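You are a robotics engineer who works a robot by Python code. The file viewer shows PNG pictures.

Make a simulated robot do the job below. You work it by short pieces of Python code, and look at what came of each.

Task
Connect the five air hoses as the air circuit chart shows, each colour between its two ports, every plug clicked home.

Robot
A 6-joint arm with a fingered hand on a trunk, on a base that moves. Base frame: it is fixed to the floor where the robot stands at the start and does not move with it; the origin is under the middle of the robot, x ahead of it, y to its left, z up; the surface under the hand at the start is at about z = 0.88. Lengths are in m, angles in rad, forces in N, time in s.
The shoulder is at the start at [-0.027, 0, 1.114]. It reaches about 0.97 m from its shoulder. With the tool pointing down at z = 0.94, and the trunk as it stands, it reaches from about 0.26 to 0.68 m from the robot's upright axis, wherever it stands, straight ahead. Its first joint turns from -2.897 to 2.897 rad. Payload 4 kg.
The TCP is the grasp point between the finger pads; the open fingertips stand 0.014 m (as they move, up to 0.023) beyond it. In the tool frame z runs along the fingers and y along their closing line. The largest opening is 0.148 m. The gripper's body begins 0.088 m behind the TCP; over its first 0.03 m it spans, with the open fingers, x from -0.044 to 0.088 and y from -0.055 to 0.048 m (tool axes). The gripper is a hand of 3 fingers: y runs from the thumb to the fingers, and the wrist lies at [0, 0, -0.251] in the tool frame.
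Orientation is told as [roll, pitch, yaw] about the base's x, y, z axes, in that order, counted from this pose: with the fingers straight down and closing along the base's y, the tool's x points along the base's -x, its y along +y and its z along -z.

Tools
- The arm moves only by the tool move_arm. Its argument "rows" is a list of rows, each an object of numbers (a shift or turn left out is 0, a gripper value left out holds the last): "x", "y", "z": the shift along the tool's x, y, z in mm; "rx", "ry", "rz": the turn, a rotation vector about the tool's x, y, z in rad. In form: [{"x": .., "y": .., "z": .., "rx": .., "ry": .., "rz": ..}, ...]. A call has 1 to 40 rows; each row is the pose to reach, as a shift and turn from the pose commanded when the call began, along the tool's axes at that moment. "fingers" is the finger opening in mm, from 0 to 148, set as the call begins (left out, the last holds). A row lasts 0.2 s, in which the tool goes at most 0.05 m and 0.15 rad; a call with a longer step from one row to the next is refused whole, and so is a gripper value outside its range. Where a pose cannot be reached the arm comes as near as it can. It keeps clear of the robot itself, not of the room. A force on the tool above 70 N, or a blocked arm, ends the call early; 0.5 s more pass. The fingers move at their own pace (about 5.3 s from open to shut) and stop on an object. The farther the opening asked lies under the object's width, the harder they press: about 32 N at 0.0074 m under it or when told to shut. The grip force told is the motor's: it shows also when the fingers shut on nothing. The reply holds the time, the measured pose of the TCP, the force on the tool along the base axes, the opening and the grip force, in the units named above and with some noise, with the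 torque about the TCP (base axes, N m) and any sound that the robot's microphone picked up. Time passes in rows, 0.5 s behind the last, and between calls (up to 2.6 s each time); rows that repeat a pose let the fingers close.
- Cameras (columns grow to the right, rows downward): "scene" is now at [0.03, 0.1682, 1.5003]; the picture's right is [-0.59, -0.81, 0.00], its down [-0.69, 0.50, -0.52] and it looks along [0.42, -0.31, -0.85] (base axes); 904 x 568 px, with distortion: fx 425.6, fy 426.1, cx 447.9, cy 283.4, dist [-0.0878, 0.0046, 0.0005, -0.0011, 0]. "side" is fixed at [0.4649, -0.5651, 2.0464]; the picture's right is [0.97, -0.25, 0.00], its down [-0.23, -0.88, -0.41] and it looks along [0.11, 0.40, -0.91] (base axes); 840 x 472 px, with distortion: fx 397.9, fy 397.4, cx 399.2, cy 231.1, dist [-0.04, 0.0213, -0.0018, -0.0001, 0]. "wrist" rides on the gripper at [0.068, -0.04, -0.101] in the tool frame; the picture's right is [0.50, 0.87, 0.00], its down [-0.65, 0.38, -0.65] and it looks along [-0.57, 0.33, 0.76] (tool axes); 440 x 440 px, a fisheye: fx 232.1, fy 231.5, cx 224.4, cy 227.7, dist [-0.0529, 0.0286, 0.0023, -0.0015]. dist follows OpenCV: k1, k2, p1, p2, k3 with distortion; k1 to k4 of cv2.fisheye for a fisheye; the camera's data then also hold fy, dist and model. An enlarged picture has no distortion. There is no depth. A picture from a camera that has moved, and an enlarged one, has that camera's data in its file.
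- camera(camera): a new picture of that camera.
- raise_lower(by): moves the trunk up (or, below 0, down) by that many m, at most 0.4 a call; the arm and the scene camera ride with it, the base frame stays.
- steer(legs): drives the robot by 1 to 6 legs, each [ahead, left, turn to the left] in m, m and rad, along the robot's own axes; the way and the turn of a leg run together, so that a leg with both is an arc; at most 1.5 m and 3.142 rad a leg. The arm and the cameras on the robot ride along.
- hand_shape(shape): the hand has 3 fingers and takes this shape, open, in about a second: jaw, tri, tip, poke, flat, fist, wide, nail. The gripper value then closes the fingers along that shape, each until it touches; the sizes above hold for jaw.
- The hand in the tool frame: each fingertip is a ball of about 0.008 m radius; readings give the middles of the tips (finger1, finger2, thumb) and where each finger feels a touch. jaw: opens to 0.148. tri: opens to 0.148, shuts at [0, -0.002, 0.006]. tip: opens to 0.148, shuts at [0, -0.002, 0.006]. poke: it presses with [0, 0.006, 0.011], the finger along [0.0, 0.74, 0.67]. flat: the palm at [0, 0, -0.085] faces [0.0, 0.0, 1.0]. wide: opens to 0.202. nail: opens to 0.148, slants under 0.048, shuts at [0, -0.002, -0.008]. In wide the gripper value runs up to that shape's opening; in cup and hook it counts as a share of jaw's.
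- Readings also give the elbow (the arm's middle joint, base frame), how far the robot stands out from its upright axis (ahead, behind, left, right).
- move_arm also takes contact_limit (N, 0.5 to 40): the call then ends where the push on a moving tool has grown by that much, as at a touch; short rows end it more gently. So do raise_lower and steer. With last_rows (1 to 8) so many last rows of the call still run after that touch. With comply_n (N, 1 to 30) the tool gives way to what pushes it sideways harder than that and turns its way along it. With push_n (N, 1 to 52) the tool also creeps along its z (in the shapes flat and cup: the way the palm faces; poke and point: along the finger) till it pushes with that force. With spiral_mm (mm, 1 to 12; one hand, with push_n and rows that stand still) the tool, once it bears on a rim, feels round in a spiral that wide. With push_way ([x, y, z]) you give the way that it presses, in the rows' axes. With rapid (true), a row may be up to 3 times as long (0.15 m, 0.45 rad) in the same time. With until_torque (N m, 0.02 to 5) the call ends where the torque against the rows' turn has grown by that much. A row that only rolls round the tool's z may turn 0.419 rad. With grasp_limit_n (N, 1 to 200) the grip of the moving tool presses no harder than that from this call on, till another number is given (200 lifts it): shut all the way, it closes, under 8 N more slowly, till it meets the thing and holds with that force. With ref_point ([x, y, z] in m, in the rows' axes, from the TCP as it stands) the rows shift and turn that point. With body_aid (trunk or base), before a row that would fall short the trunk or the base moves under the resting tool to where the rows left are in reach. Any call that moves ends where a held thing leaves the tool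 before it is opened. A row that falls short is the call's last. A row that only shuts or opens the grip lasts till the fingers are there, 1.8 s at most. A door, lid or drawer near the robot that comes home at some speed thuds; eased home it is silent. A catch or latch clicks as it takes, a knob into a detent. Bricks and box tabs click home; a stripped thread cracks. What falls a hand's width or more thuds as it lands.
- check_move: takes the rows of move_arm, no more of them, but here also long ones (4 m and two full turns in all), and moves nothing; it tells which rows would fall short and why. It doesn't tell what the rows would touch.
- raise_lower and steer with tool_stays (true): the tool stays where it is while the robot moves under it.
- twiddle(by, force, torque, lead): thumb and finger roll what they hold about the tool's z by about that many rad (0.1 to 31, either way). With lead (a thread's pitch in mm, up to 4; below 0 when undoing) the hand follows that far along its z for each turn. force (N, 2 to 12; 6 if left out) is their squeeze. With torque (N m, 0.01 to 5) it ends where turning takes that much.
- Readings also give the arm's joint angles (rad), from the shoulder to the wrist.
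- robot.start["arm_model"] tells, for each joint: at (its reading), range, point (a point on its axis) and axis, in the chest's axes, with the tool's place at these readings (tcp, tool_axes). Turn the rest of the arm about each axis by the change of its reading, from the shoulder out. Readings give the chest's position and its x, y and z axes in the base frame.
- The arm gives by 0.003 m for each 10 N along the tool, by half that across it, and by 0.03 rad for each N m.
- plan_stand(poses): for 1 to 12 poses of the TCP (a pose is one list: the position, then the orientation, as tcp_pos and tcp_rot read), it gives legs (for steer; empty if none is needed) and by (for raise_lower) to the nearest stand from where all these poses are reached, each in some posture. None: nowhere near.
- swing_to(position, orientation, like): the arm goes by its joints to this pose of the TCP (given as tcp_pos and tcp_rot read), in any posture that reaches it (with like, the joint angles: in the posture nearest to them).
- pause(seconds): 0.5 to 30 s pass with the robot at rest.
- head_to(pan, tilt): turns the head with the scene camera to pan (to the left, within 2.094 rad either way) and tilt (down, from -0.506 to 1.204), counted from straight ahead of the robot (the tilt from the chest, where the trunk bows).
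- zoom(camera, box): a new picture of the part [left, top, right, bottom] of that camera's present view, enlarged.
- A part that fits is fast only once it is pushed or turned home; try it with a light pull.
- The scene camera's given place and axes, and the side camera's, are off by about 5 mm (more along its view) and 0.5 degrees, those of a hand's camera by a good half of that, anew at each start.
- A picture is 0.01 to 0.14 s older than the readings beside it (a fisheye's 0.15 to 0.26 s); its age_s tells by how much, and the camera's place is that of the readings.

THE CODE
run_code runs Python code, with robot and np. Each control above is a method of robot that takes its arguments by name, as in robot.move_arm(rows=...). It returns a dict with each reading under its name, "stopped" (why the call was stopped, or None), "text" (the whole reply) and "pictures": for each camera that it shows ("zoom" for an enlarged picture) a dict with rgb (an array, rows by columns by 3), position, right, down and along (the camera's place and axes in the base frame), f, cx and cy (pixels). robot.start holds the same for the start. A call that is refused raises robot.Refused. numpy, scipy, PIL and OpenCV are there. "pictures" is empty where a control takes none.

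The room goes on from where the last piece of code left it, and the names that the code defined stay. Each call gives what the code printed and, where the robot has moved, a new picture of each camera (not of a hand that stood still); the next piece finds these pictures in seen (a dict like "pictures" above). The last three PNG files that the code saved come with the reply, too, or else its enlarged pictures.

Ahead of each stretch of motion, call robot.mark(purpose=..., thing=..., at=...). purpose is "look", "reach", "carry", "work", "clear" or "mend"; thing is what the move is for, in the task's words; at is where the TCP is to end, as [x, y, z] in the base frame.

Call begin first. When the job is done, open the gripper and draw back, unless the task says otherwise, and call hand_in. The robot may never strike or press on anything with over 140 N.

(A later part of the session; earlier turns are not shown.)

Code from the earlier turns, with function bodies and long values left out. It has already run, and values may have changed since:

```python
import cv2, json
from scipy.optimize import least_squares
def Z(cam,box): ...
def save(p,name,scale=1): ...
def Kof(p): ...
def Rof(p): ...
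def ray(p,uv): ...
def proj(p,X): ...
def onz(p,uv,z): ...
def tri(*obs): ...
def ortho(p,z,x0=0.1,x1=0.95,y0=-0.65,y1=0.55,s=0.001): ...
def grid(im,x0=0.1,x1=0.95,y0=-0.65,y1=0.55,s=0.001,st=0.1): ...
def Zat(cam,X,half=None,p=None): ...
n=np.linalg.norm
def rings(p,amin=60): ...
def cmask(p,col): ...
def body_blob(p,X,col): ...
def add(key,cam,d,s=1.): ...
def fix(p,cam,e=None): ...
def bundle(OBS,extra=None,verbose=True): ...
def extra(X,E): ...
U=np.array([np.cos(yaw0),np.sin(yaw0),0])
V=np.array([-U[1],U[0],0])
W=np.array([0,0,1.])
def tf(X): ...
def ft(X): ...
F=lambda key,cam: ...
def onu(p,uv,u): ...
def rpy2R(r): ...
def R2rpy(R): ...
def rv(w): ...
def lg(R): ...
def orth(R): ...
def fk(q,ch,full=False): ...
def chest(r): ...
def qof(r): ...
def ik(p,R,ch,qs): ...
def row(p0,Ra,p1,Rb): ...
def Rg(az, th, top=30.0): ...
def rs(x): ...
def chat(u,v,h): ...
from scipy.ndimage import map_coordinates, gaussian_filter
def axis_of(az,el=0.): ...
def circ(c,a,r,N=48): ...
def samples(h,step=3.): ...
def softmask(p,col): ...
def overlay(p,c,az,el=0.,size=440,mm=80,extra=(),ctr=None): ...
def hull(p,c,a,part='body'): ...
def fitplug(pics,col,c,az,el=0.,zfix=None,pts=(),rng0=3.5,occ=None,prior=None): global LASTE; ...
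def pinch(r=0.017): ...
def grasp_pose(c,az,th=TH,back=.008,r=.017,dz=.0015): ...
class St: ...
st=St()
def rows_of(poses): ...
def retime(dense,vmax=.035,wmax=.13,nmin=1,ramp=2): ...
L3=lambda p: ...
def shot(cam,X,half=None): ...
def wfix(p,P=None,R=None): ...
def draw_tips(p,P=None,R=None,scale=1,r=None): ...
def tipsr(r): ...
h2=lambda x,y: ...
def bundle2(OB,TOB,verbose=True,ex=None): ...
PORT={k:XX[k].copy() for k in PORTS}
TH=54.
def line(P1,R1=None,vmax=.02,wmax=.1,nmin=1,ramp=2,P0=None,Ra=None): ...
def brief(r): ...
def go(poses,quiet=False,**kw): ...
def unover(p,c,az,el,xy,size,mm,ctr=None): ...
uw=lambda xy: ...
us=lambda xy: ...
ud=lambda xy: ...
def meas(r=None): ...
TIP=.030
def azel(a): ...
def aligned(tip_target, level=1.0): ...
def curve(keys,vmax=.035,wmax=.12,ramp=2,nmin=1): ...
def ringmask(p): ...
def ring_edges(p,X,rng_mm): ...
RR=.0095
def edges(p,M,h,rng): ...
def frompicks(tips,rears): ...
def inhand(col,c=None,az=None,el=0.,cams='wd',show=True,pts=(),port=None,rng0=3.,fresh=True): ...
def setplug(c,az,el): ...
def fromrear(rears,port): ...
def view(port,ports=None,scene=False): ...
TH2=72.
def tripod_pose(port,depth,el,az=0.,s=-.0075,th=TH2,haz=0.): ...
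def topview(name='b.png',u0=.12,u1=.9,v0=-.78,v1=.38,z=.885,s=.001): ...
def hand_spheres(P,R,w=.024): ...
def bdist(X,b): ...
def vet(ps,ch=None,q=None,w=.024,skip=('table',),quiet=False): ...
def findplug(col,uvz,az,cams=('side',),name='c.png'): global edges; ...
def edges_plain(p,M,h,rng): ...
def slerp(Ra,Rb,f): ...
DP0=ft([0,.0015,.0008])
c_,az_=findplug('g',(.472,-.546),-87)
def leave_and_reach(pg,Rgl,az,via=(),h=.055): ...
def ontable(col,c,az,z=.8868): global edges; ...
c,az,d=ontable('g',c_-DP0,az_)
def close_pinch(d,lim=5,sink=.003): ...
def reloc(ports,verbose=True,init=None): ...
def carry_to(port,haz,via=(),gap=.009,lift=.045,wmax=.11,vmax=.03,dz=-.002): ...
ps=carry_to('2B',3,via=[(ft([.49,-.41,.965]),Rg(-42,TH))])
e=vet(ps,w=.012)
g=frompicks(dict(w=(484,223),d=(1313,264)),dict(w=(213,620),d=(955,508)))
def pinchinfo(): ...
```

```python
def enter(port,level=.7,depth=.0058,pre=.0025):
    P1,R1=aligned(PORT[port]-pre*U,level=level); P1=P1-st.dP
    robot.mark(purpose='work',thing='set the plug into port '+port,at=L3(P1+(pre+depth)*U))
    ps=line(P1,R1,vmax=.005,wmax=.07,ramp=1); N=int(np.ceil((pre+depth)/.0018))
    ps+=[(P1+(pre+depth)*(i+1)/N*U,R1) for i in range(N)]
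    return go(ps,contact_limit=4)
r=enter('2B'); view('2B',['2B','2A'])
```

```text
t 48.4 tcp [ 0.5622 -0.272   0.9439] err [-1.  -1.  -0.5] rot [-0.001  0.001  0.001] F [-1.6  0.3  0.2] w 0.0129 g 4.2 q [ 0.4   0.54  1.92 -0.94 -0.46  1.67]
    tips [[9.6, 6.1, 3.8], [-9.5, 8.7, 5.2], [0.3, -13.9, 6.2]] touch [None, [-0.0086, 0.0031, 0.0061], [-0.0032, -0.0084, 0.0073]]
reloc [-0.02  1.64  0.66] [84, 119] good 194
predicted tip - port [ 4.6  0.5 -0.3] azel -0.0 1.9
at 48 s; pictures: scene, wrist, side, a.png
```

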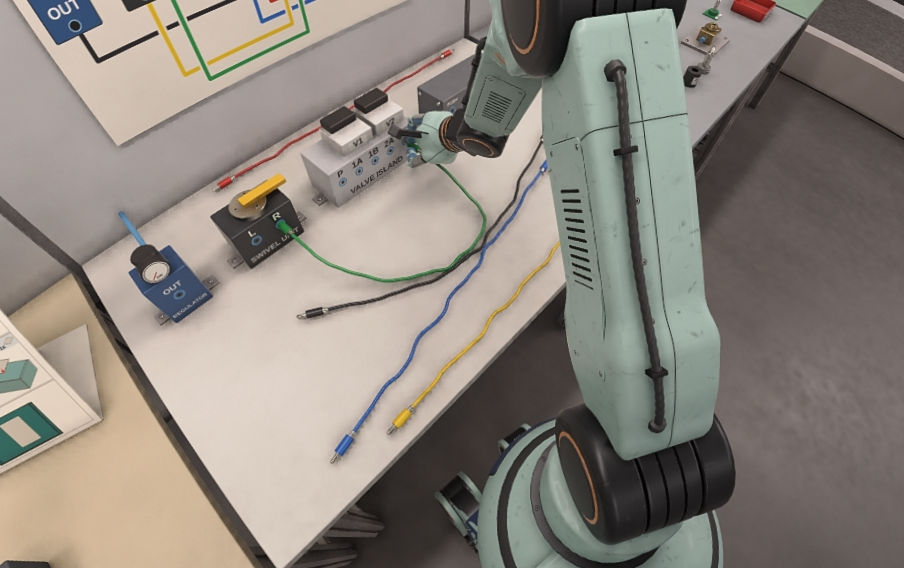

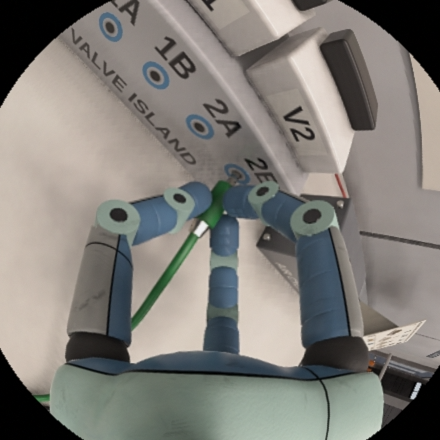

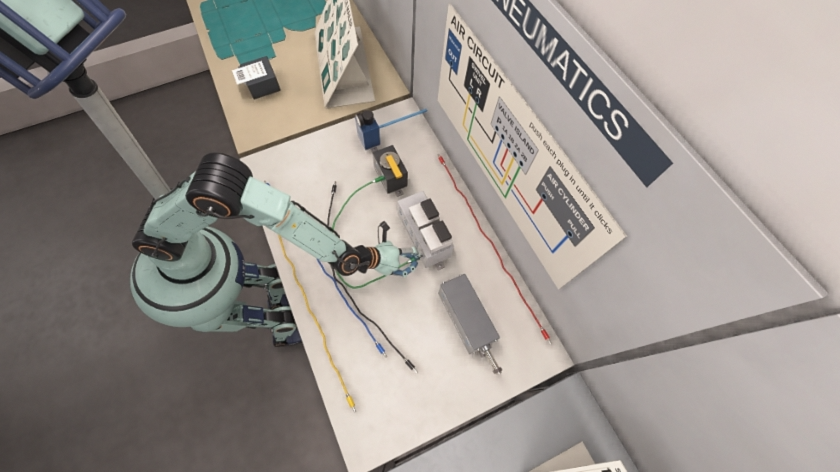

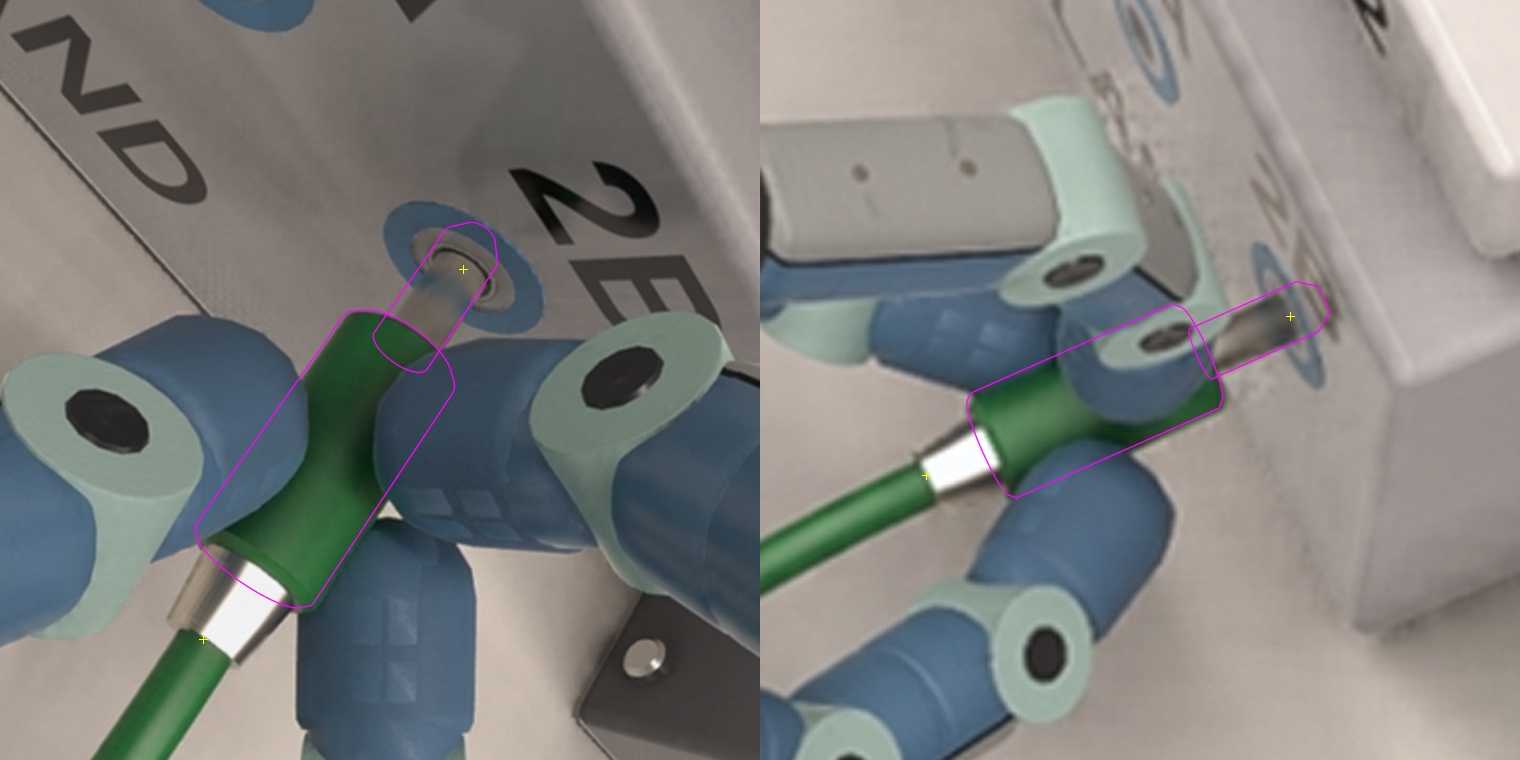

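```python
TOFF=ft([0,.0022,.0020])
def regrip(port,depth=.0042,el=7.,az=0.,w=22,haz=0.,th=TH2):
    P2,R2=tripod_pose(port,depth,el,az,haz=haz,th=th); P2=P2-st.dP+TOFF*.5-.0008*U
    robot.mark(purpose='reach',thing='plug in port %s: firm grip to press it home'%port,at=L3(P2))
    P_,R_=st.P.copy(),st.R.copy()
    ps=[(P_,R_),(P_-.001*U,R_)]+line(P2,R2,vmax=.006,wmax=.11,ramp=1,P0=P_-.001*U)
    r=go(ps,fingers=w); return r
def hangview(port,ports,depth=.0042,el=7.,az=0.):
    reloc(ports); setplug(PORT[port]+(depth-TIP)*axis_of(az,el),az,el); view(port)
r=regrip('2B'); hangview('2B',['2B','2A'])
```

```text
t 50.9 tcp [ 0.5583 -0.2718  0.932 ] err [ 1.5  0.3 -1.2] rot [0.005 0.003 0.003] F [ 0.3  0.7 -0.6] w 0.0219 g 0.1 q [ 0.49  0.73  1.99 -0.76 -1.07  1.32]
    tips [[16.8, 9.0, 6.3], [-15.5, 10.8, 5.6], [0.4, -19.4, 6.4]] touch None
reloc [1.33 1.32 0.32] [73, 120] good 149
predicted tip - port [4.2 0.  0.5] azel -0.0 7.0
at 51 s; pictures: scene, wrist, side, a.png
```

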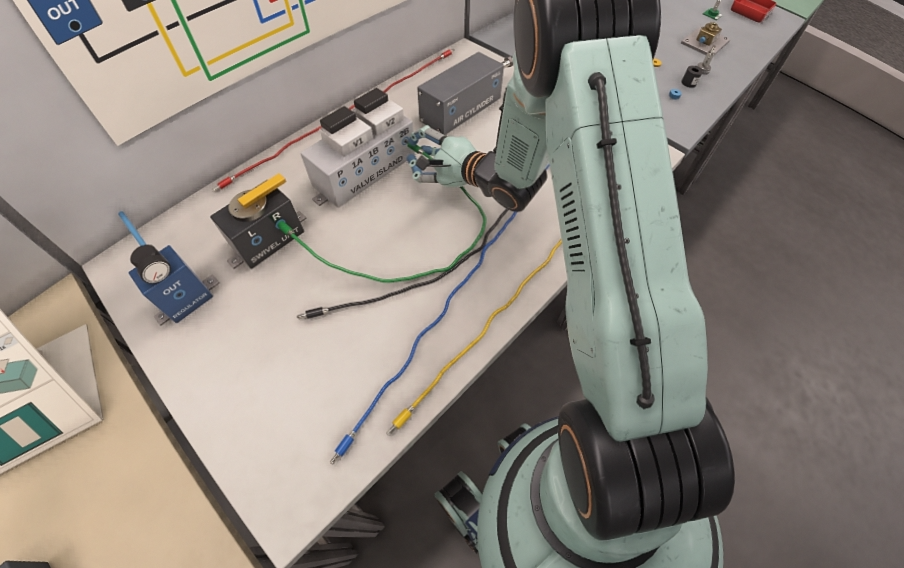

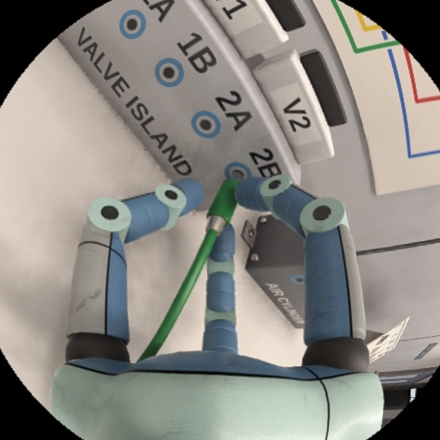

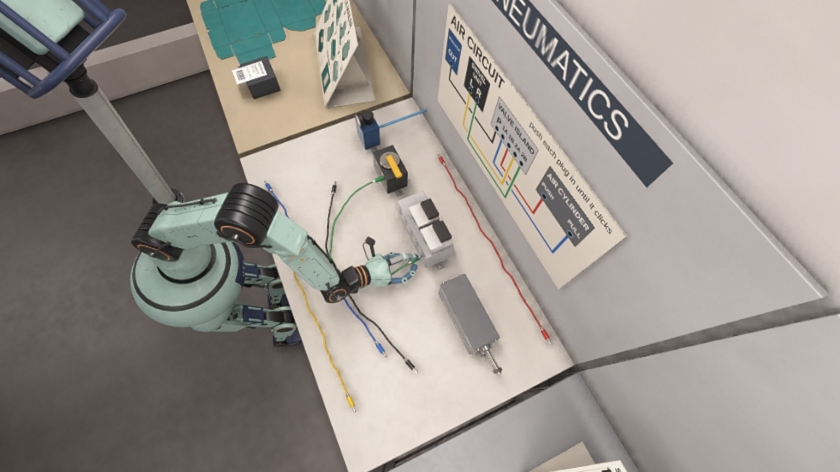

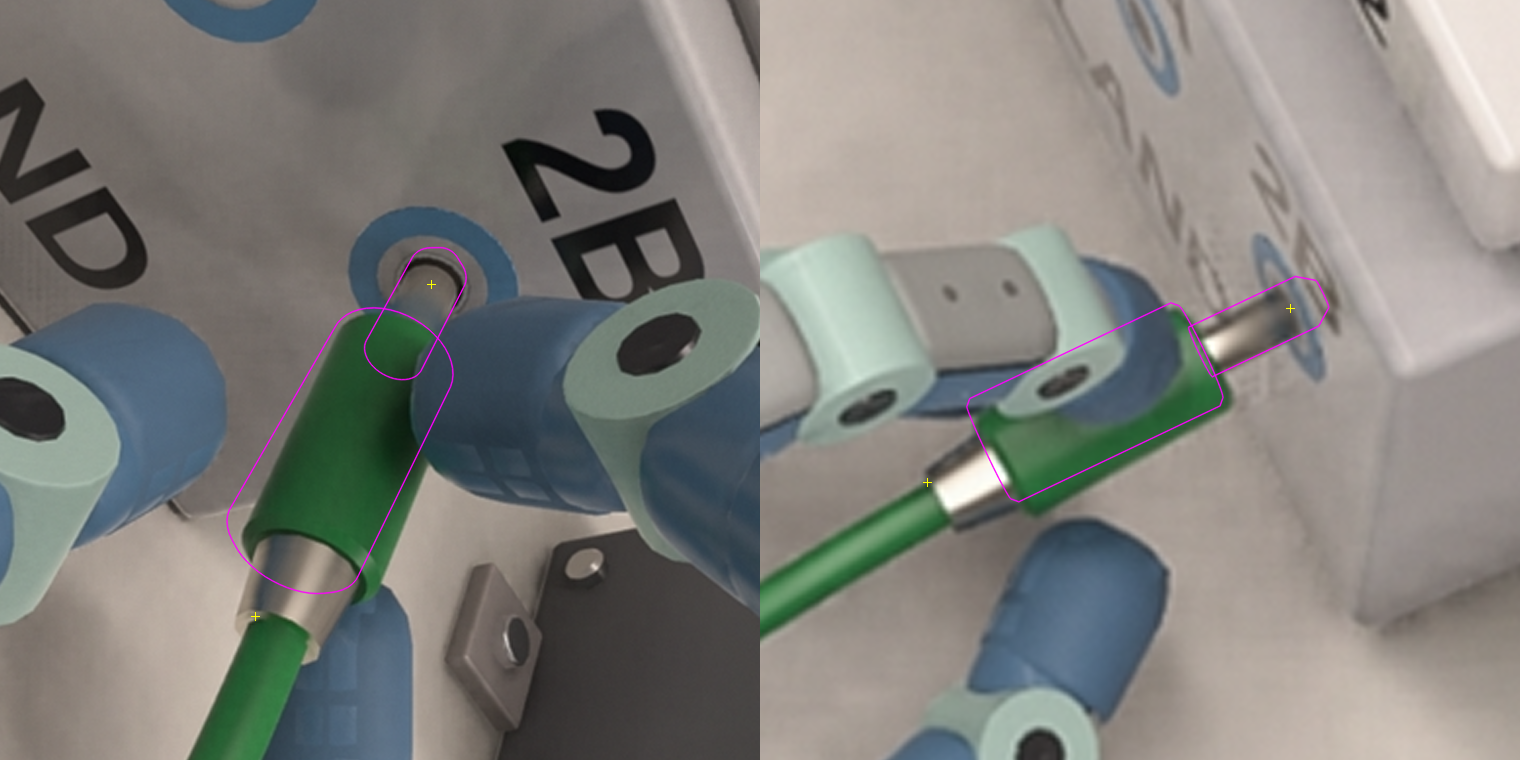

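```python
LOG={'R':'snap, held 4 N'}
def press(port,ports,col,depth=.0042,haz=0.,adv=17.5,th=TH2):
    P3,R3=tripod_pose(port,depth,0.,haz=haz,th=th); P3=P3-st.dP+TOFF
    robot.mark(purpose='work',thing='press %s hose plug home in %s'%(col,port),at=L3(P3+.012*U))
    r=go(line(P3,R3,vmax=.002,ramp=0,nmin=3)+[(P3,R3)],fingers=0,grasp_limit_n=20)
    t=r.get('touch')
    if not(t and all(t)): print('not all fingers touch'); return False
    r=go([(P3+d*U/1000,R3) for d in np.linspace(0,adv,9)[1:]],contact_limit=15)
    snap='snap' in r['text'] or 'click' in r['text']; Fu=tf(r['contact_force'])[0]
    if snap:
        back=(-Fu*.5+3.3)/1000; P_=st.P.copy()
        robot.mark(purpose='work',thing='light pull on %s hose plug in %s'%(col,port),at=L3(P_-back*U))
        r=go([(P_-back*f*U,R3) for f in [.4,.8,1]]); LOG[port]='snap, pull %.1f N'%tf(r['contact_force'])[0]
    reloc(ports); setplug(PORT[port]+(.016-TIP)*U,0,0); view(port); return snap
press('2B',['2A','1B'],'green',depth=.0046); topview()
```

```text
t 52.1 tcp [ 0.5582 -0.2707  0.9388] err [ 1.8 -0.   0.2] rot [0.005 0.003 0.001] F [ 0.6 -1.   1.1] w 0.0104 g 14.5 q [ 0.49  0.72  2.   -0.76 -1.07  1.32]
    tips [[9.8, 3.9, 5.4], [-13.4, 6.8, 6.2], [0.1, -10.9, 4.6]] touch [[0.0052, 0.0036, 0.0071], [-0.0094, 0.0043, 0.0051], [-0.0005, -0.0062, 0.0056]]
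t 54.1 tcp [ 0.569  -0.2708  0.9381] err [-4.9 -0.2 -0.5] rot [ 0.005  0.001 -0.   ] F [-9.8  1.3  1.7] w 0.0107 g 20.1 q [ 0.48  0.73  1.96 -0.75 -1.04  1.34]
    tips [[8.3, 4.6, 4.5], [-14.6, 6.1, 6.2], [0.2, -9.9, 4.9]] touch [[0.0041, 0.0039, 0.0066], [-0.0095, 0.0037, 0.0053], [-0.0022, -0.0059, 0.0034]]
    !! heard: snap
t 55.2 tcp [ 0.5688 -0.2694  0.9393] err [3.2 1.3 0.7] rot [0.006 0.001 0.003] F [6.1 0.5 0.3] w 0.0103 g 19.7 q [ 0.48  0.72  1.97 -0.75 -1.05  1.33]
    tips [[9.0, 5.4, 5.4], [-12.9, 7.0, 5.5], [0.2, -9.9, 4.9]] touch [[0.0045, 0.0046, 0.0073], [-0.0088, 0.0043, 0.0051], [-0.0021, -0.0049, 0.0027]]
reloc [2.63 2.42 1.27] [120, 120] good 213
predicted tip - port [16.  0.  0.] azel 0.0 0.0
at 55 s; pictures: scene, wrist, side, a.png, b.png
```

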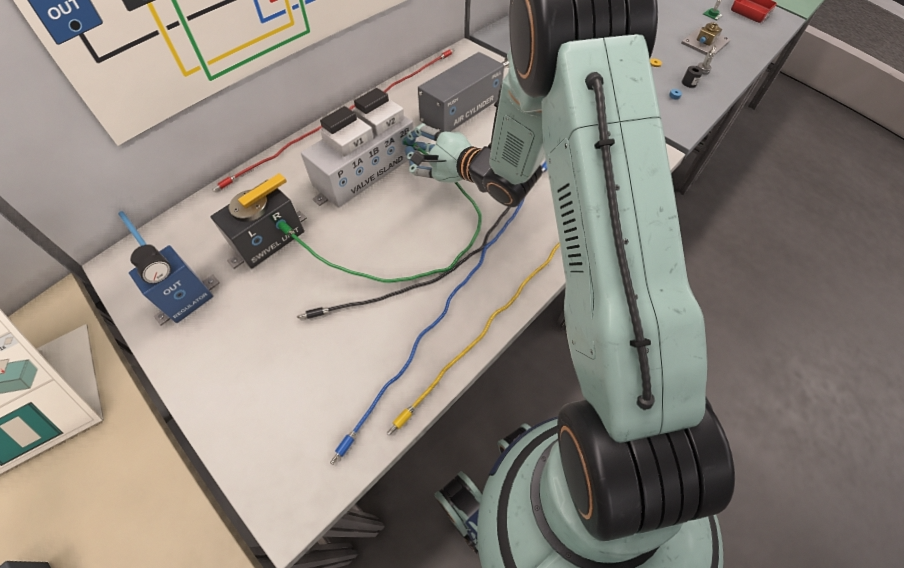

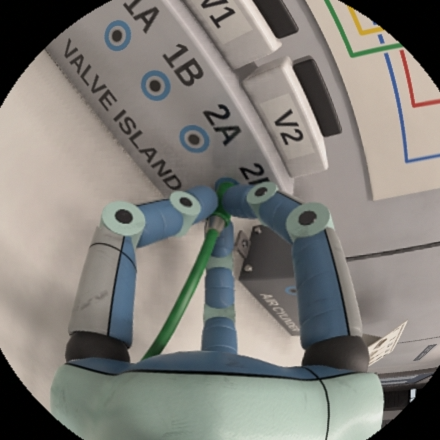

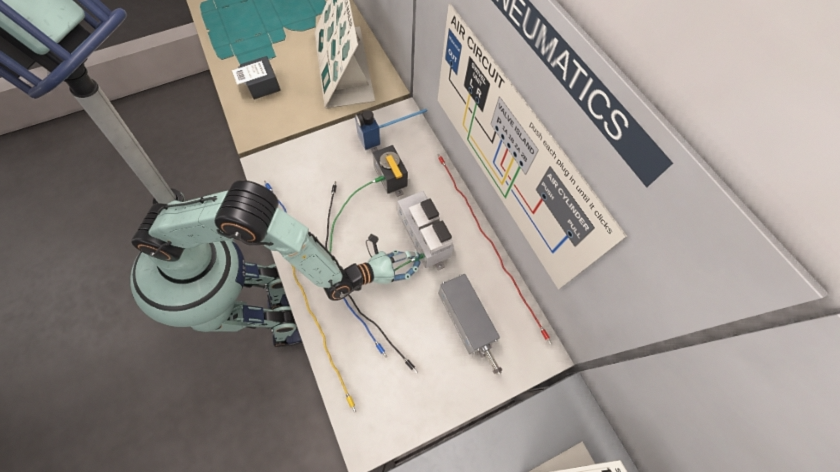

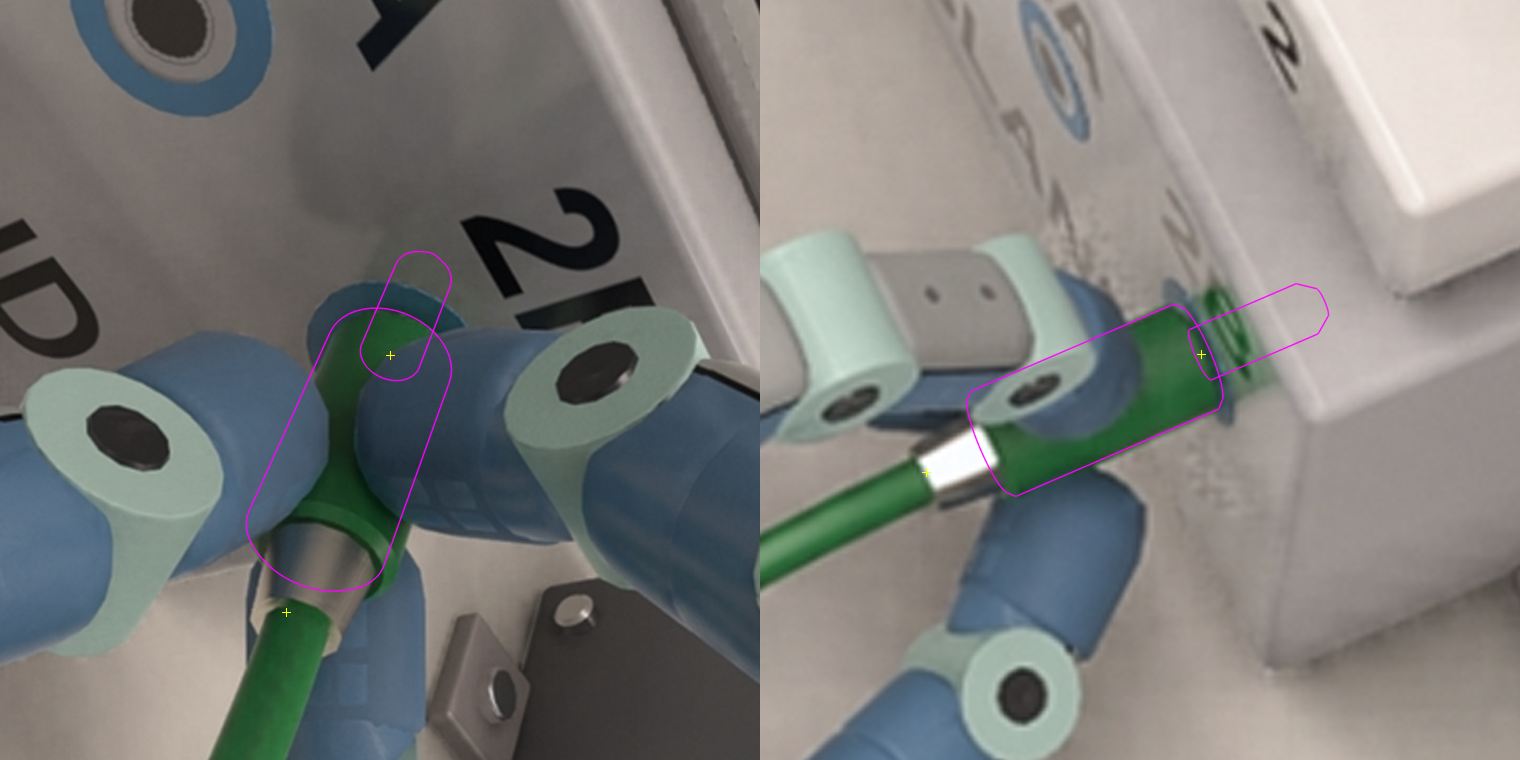

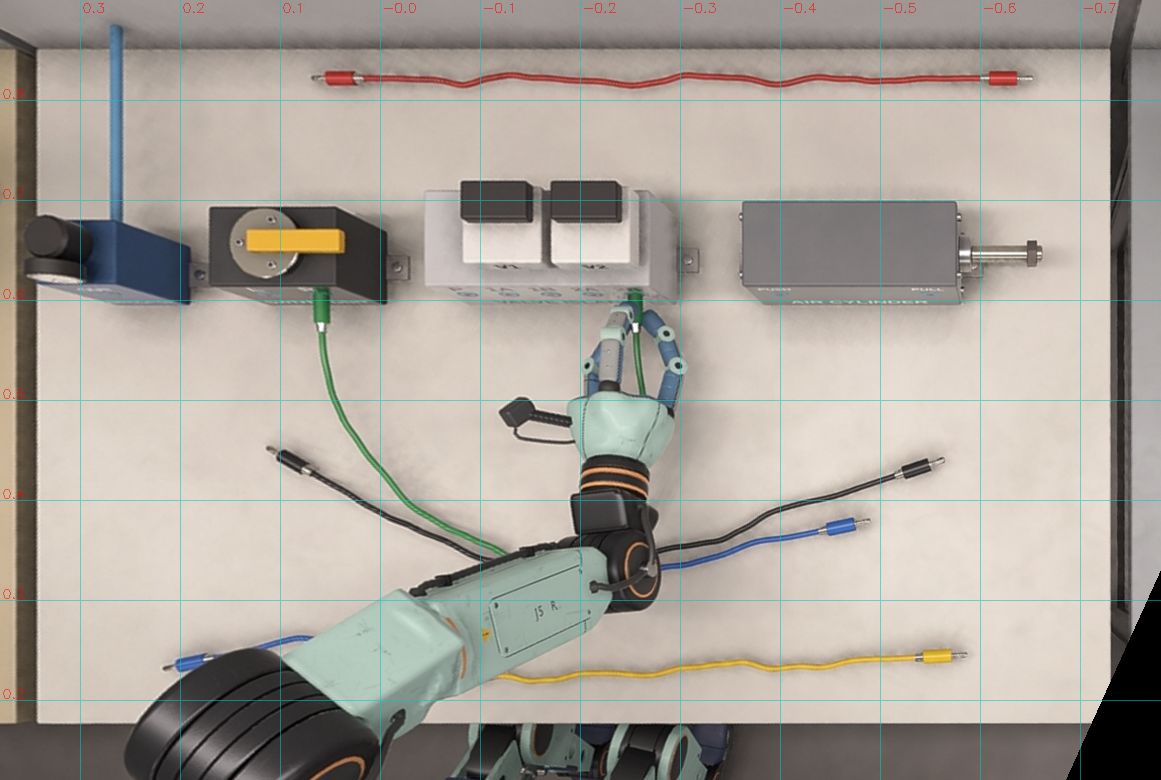

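```python
c_,az_=findplug('k',(.438,.089),60,cams=('side','scene'),name='b.png')
def dp_at(X): 
    v=tf(X)[1]; return ft([np.interp(v,[-.55,-.27,.03],[.0028,.0012,0]),.0014,.0008])
def reach(col,c_,az_,thing,via=(),th=None,h=.055,last='plug',z=.9):
    th=th or TH
    pg,Rgl=grasp_pose(c_-dp_at(c_),az_,th,back=.008); pg[2]=z
    rel,ps=leave_and_reach(pg,Rgl,az_,via=via,h=h); e=vet(ps)
    if e[0]<1e-3 and e[1]<.4:
        robot.mark(purpose='clear',thing=last,at=L3(ps[2][0]))
        r=go(rel,fingers=24,grasp_limit_n=5,quiet=True)
        robot.mark(purpose='reach',thing=thing,at=L3(pg))
        r=go(ps); st.dP=dp_at(c_)
        return ontable(col,c_-st.dP,az_)
if abs(az_-60)<8: c,az,d=reach('k',c_,az_,'black hose, left plug',via=[(ft([.48,-.08,1.0]),Rg(30,57))],last='green hose plug in 2B')
```

```text
found k [0.4384 0.0848 0.8879] 60.9 [58, 64] 0.22
rows 16 ik err 0.0000 max dq 0.18 qmin [ 0.11  0.31  1.99 -1.59 -1.02  1.31] qmax [ 0.52  0.69  2.31 -0.76 -0.84  1.58] {'valve': (9, 'f1tip', 0), 'vbody': (26, 'f1tip', 0), 'table': (11, 'f2pip', 15)}
t 59.8 tcp [0.4346 0.0763 0.9002] err [ 0.  -0.2  0.2] rot [ 0.002  0.001 -0.   ] F [ 0.1 -0.3  0.5] w 0.026 g 0.0 q [ 0.11  0.55  2.24 -1.5  -0.93  1.31]
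    tips [[17.0, 10.0, 6.4], [-17.9, 10.4, 4.7], [-0.3, -19.5, 4.8]] touch None
on table [0.439  0.0838 0.8868] 60.6 [48] 0.04 hand should go: along 0.7 left -0.3
at 60 s; pictures: scene, wrist, side, b.png, c.png
```

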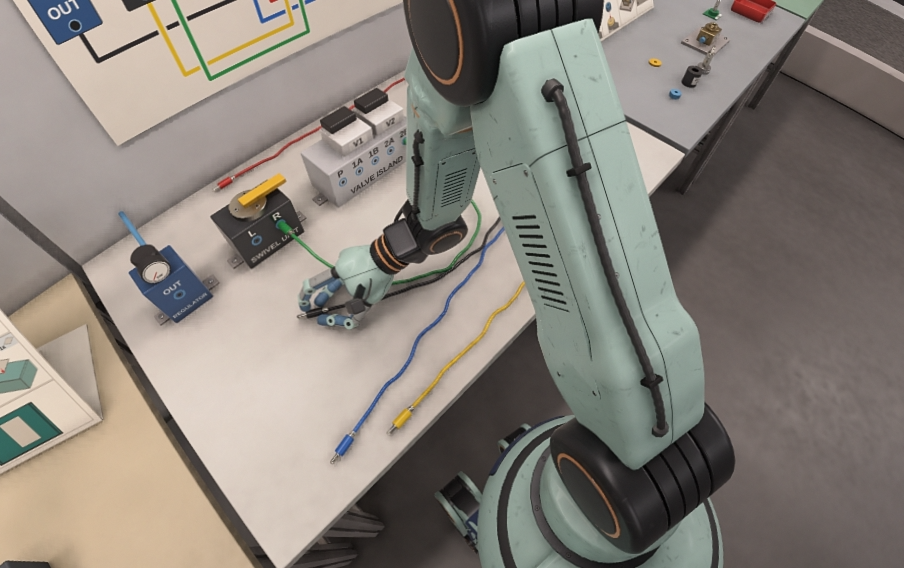

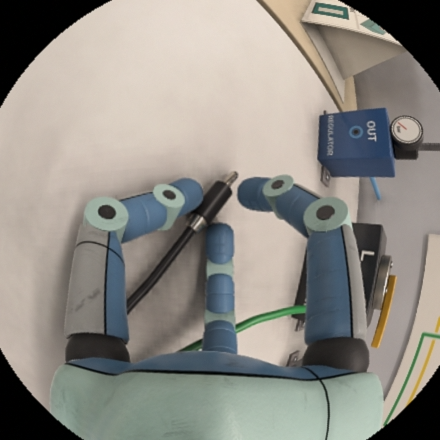

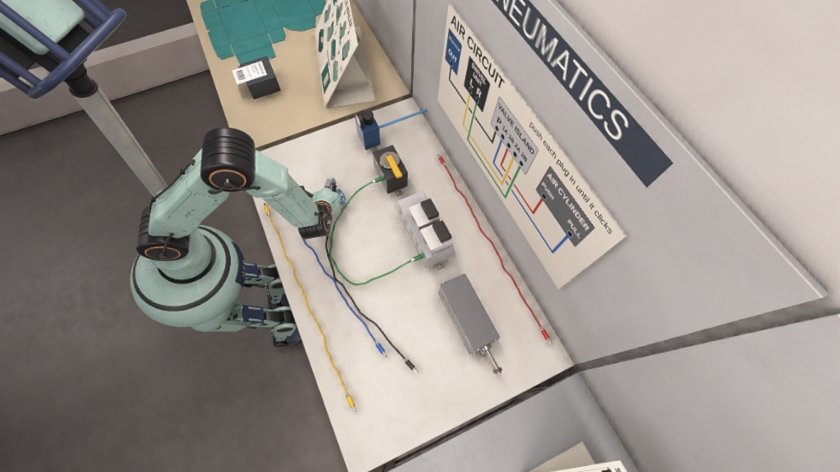

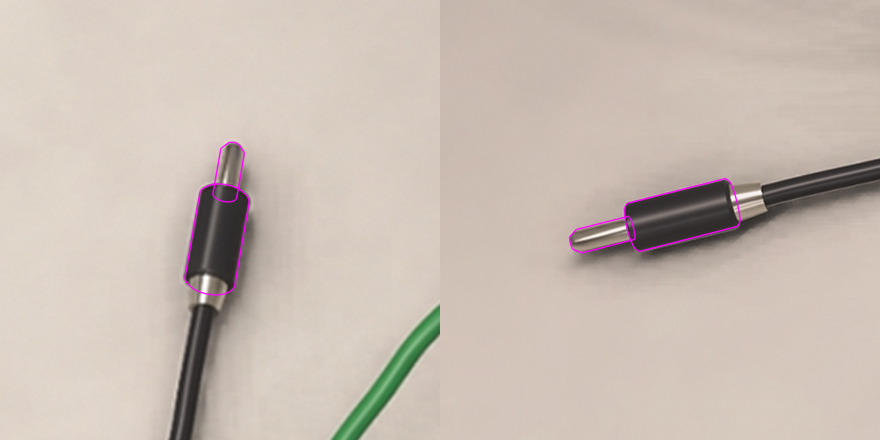

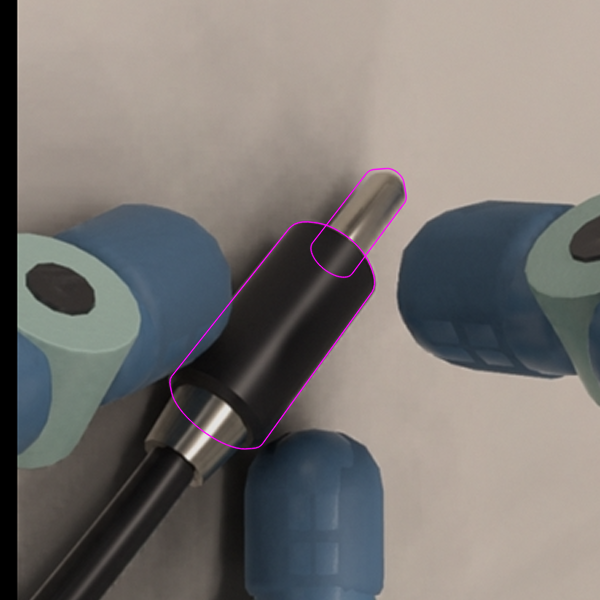

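```python
def carry_to(port,haz,via=(),gap=.009,lift=.045,wmax=.11,vmax=.03,dz=-.003):
    R1=Rg(haz,TH); P1=PORT[port]-gap*U+dz*W-R1@st.ct-TIP*U-dp_at(PORT[port])
    return curve([(st.P+lift*W,slerp(st.R,R1,.04))]+list(via)+[(P1-.02*U+.004*W,slerp(R1,st.R,.03)),(P1,R1)],wmax=wmax,vmax=vmax,ramp=3)
def carry(port,ports,thing,haz=-7,**kw):
    ps=carry_to(port,haz,**kw); e=vet(ps,w=.012)
    if e[0]<1e-3 and e[1]<.45:
        robot.mark(purpose='carry',thing=thing,at=L3(ps[-1][0]))
        r=go(ps); st.at=st.R.T@axis_of(0,6); st.dP=dp_at(PORT[port]); view(port,ports if not r['stopped'] else None)
if close_pinch(d,sink=.0035):
    carry('OUT',['OUT'],'black hose, left plug to regulator OUT',haz=-8,lift=.03,via=[(ft([.465,.19,.948]),Rg(24,TH))])
```

```text
t 61.6 tcp [0.4348 0.076  0.8989] err [-0.3 -1.   2.4] rot [0.001 0.003 0.001] F [-1.4 -0.9  3. ] w 0.0123 g 4.9 q [ 0.11  0.56  2.23 -1.5  -0.93  1.31]
    tips [[7.7, 3.7, 3.4], [-10.8, 8.6, 4.8], [-0.2, -13.2, 5.9]] touch [None, [-0.0084, 0.0041, 0.0065], [-0.0035, -0.0091, 0.0062]]
pinch dist 24.3 ok True
rows 15 ik err 0.0000 max dq 0.30 qmin [-0.78  0.36  2.   -1.49 -0.92  0.48] qmax [ 0.11  0.58  2.46  1.09 -0.71  1.34] {'reg': (24, 'f1tip', 14), 'gauge': (27, 'f1dip', 14), 'table': (15, 'f2pip', 0)}
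t 65.1 tcp [0.551  0.2284 0.9405] err [ 1.5 -0.2 -0.8] rot [0.001 0.003 0.002] F [ 0.5 -0.4  0.4] w 0.0118 g 4.5 q [-0.76  0.57  2.    1.09 -0.72  0.48]
    tips [[7.7, 3.7, 3.4], [-9.4, 10.6, 5.3], [-0.2, -13.2, 5.9]] touch [[0.0036, 0.0006, 0.0108], [-0.0083, 0.0036, 0.0058], [-0.0026, -0.0074, 0.0073]]
reloc [0.73 0.97 0.16] [0] good 0
predicted tip - port [-8.4 -0.4 -0.5] azel -0.0 6.0
at 66 s; pictures: scene, wrist, side, a.png
```

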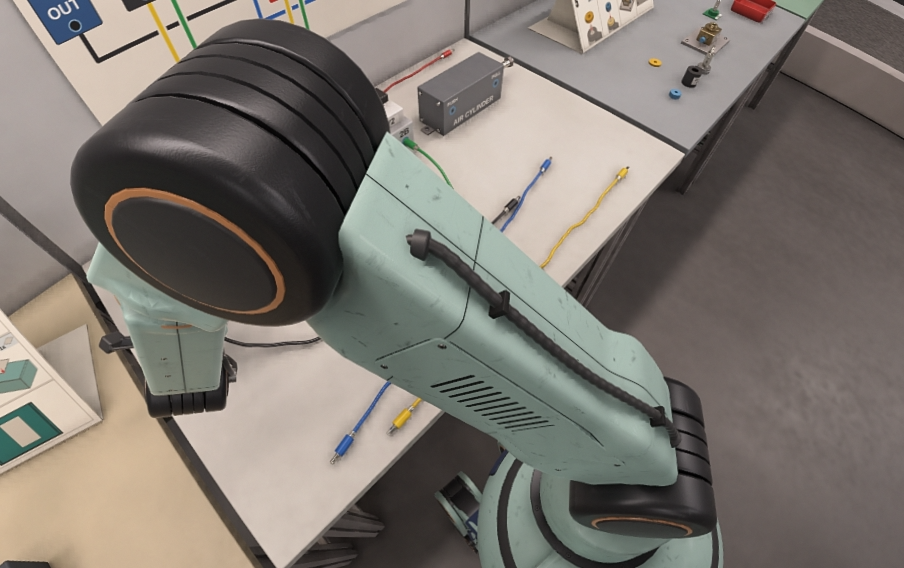

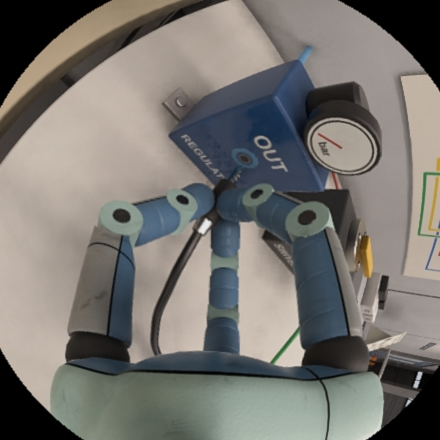

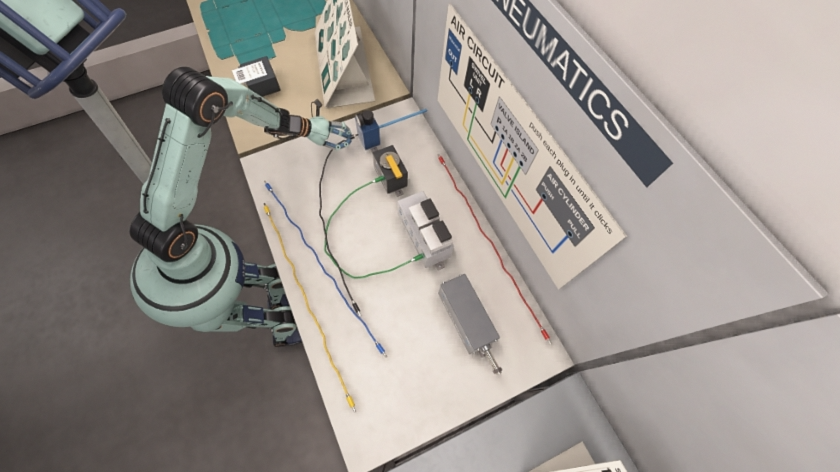

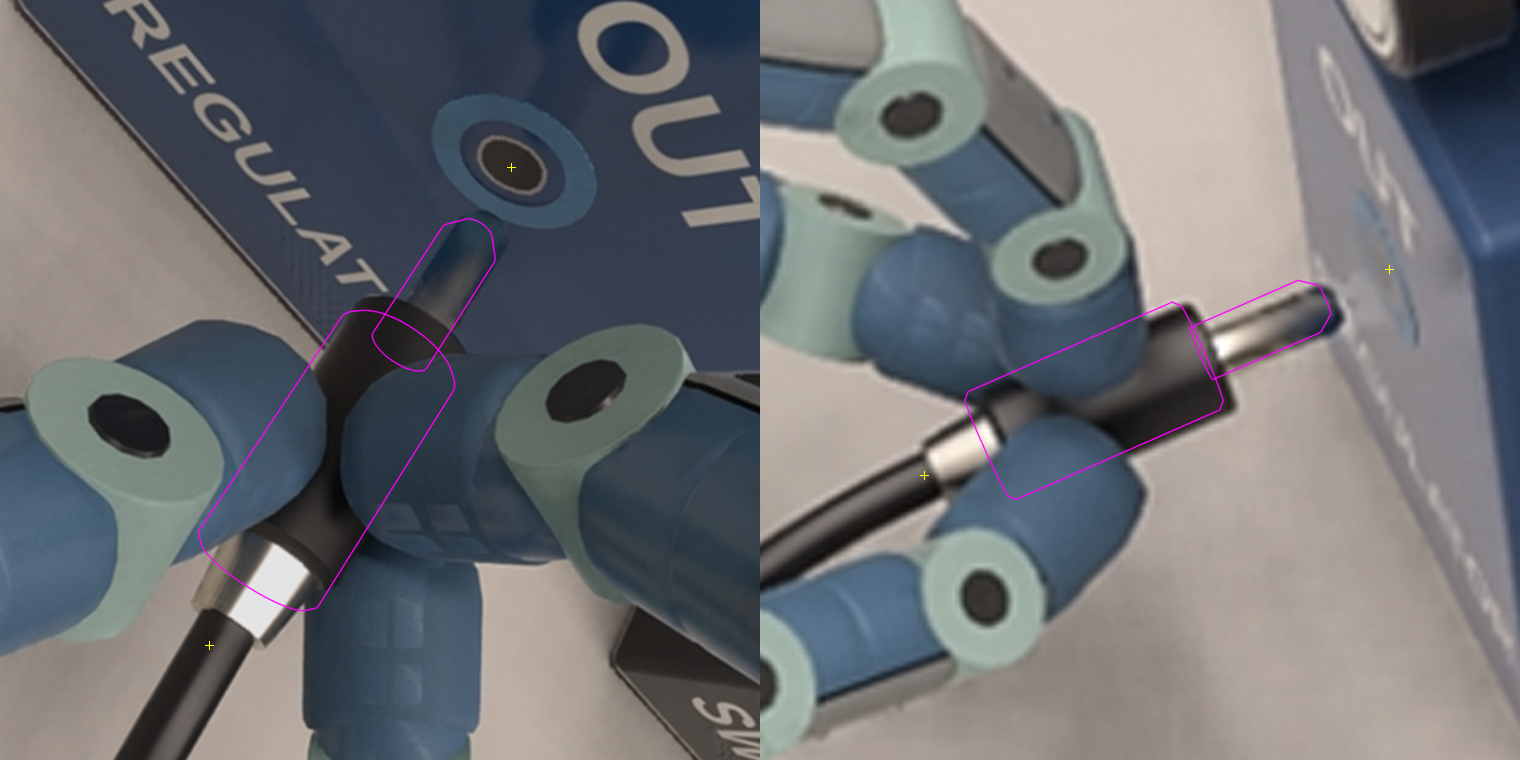

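```python
def reloc_pick(port,xy):
    Wp=fix(wfix(st.wraw,st.P+st.dP),'wrist'); o,d=ray(Wp,st.un['w'](xy)); e=PORT[port]-o; st.dP=st.dP+(e-d*(e@d)); print('dP',(tf(st.dP)*1e3).round(2))
reloc_pick('OUT',(511.5,165))
g=frompicks(dict(w=(490,221),d=(1337,304)),dict(w=(231,618),d=(933,470))); setplug(*g); pinchinfo()
_reloc=reloc
def reloc(ports,verbose=True):
    global edges,ringmask
    if ports!=['OUT']: return _reloc(ports,verbose)
    ke,kr=edges,ringmask
    def rm(p):
        im=np.asarray(p['rgb']).astype(float); G=gaussian_filter(im[...,1]-im[...,0],.8)
        f=lambda r:np.median(map_coordinates(G,proj(p,circ(PORT['OUT'],U,r))[:,::-1].T,order=1,mode='nearest'))
        return G-(f(.0078)+f(.0125))/2
    edges,ringmask=edges_plain,rm
    try: return _reloc(ports,verbose)
    finally: edges,ringmask=ke,kr
keep=st.dP.copy(); reloc(['OUT']); st.dP=keep
view('OUT')
```

```text
dP [0.58 0.84 0.12]
picks: len 51.3 [0.44 0.44] [0.91 0.91] azel [-1.   5.1] tip [0.5887 0.2267 0.9347]
pinch back 7.0, off (v,z) 0.5 2.9
reloc [ 0.8   0.58 -0.5 ] [115] good 112
predicted tip - port [-7.  -1.5 -0.5] azel -1.0 5.1
at 69 s; pictures: a.png
```

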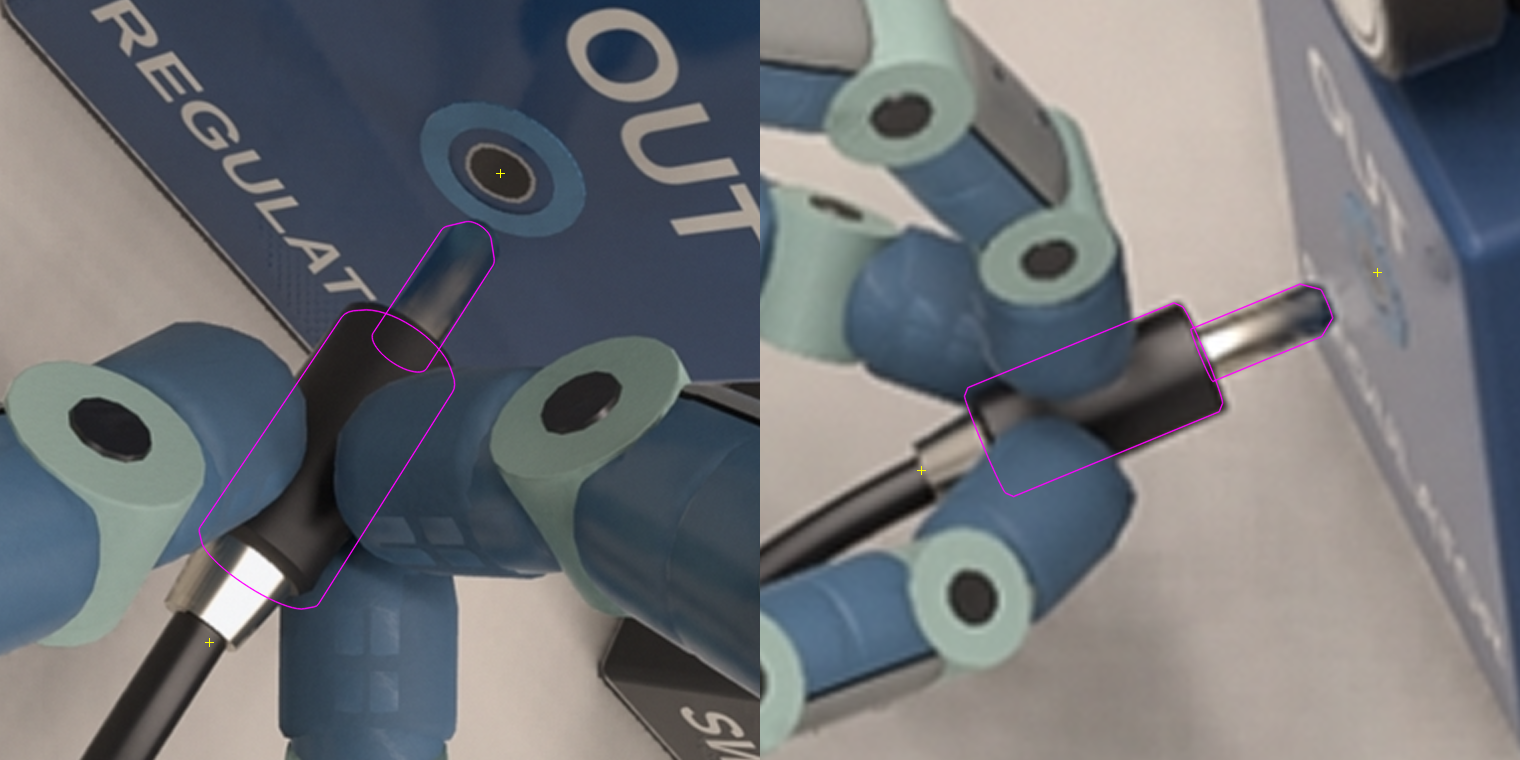

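```python
st.ct=st.ct+.0004*st.at
r=enter('OUT',depth=.0062); view('OUT',['OUT'])
```

```text
t 70.6 tcp [0.5593 0.23   0.9444] err [0. 0. 0.] rot [0. 0. 0.] F [ 0.3 -0.2  0.5] w 0.0104 g 0.1 q [-0.74  0.56  1.96  1.18 -0.63  0.35]
    tips [[11.0, 6.4, 6.3], [-10.8, 6.0, 5.4], [-0.2, -13.2, 5.9]] touch None
    !! stopped in row 6: the held thing left the tool; the commanded pose is now the measured one
reloc [ 0.19 -0.19 -1.15] [120] good 120
predicted tip - port [ 2.3 -0.3 -1.1] azel 0.0 1.5
at 71 s; pictures: scene, wrist, side, a.png
```

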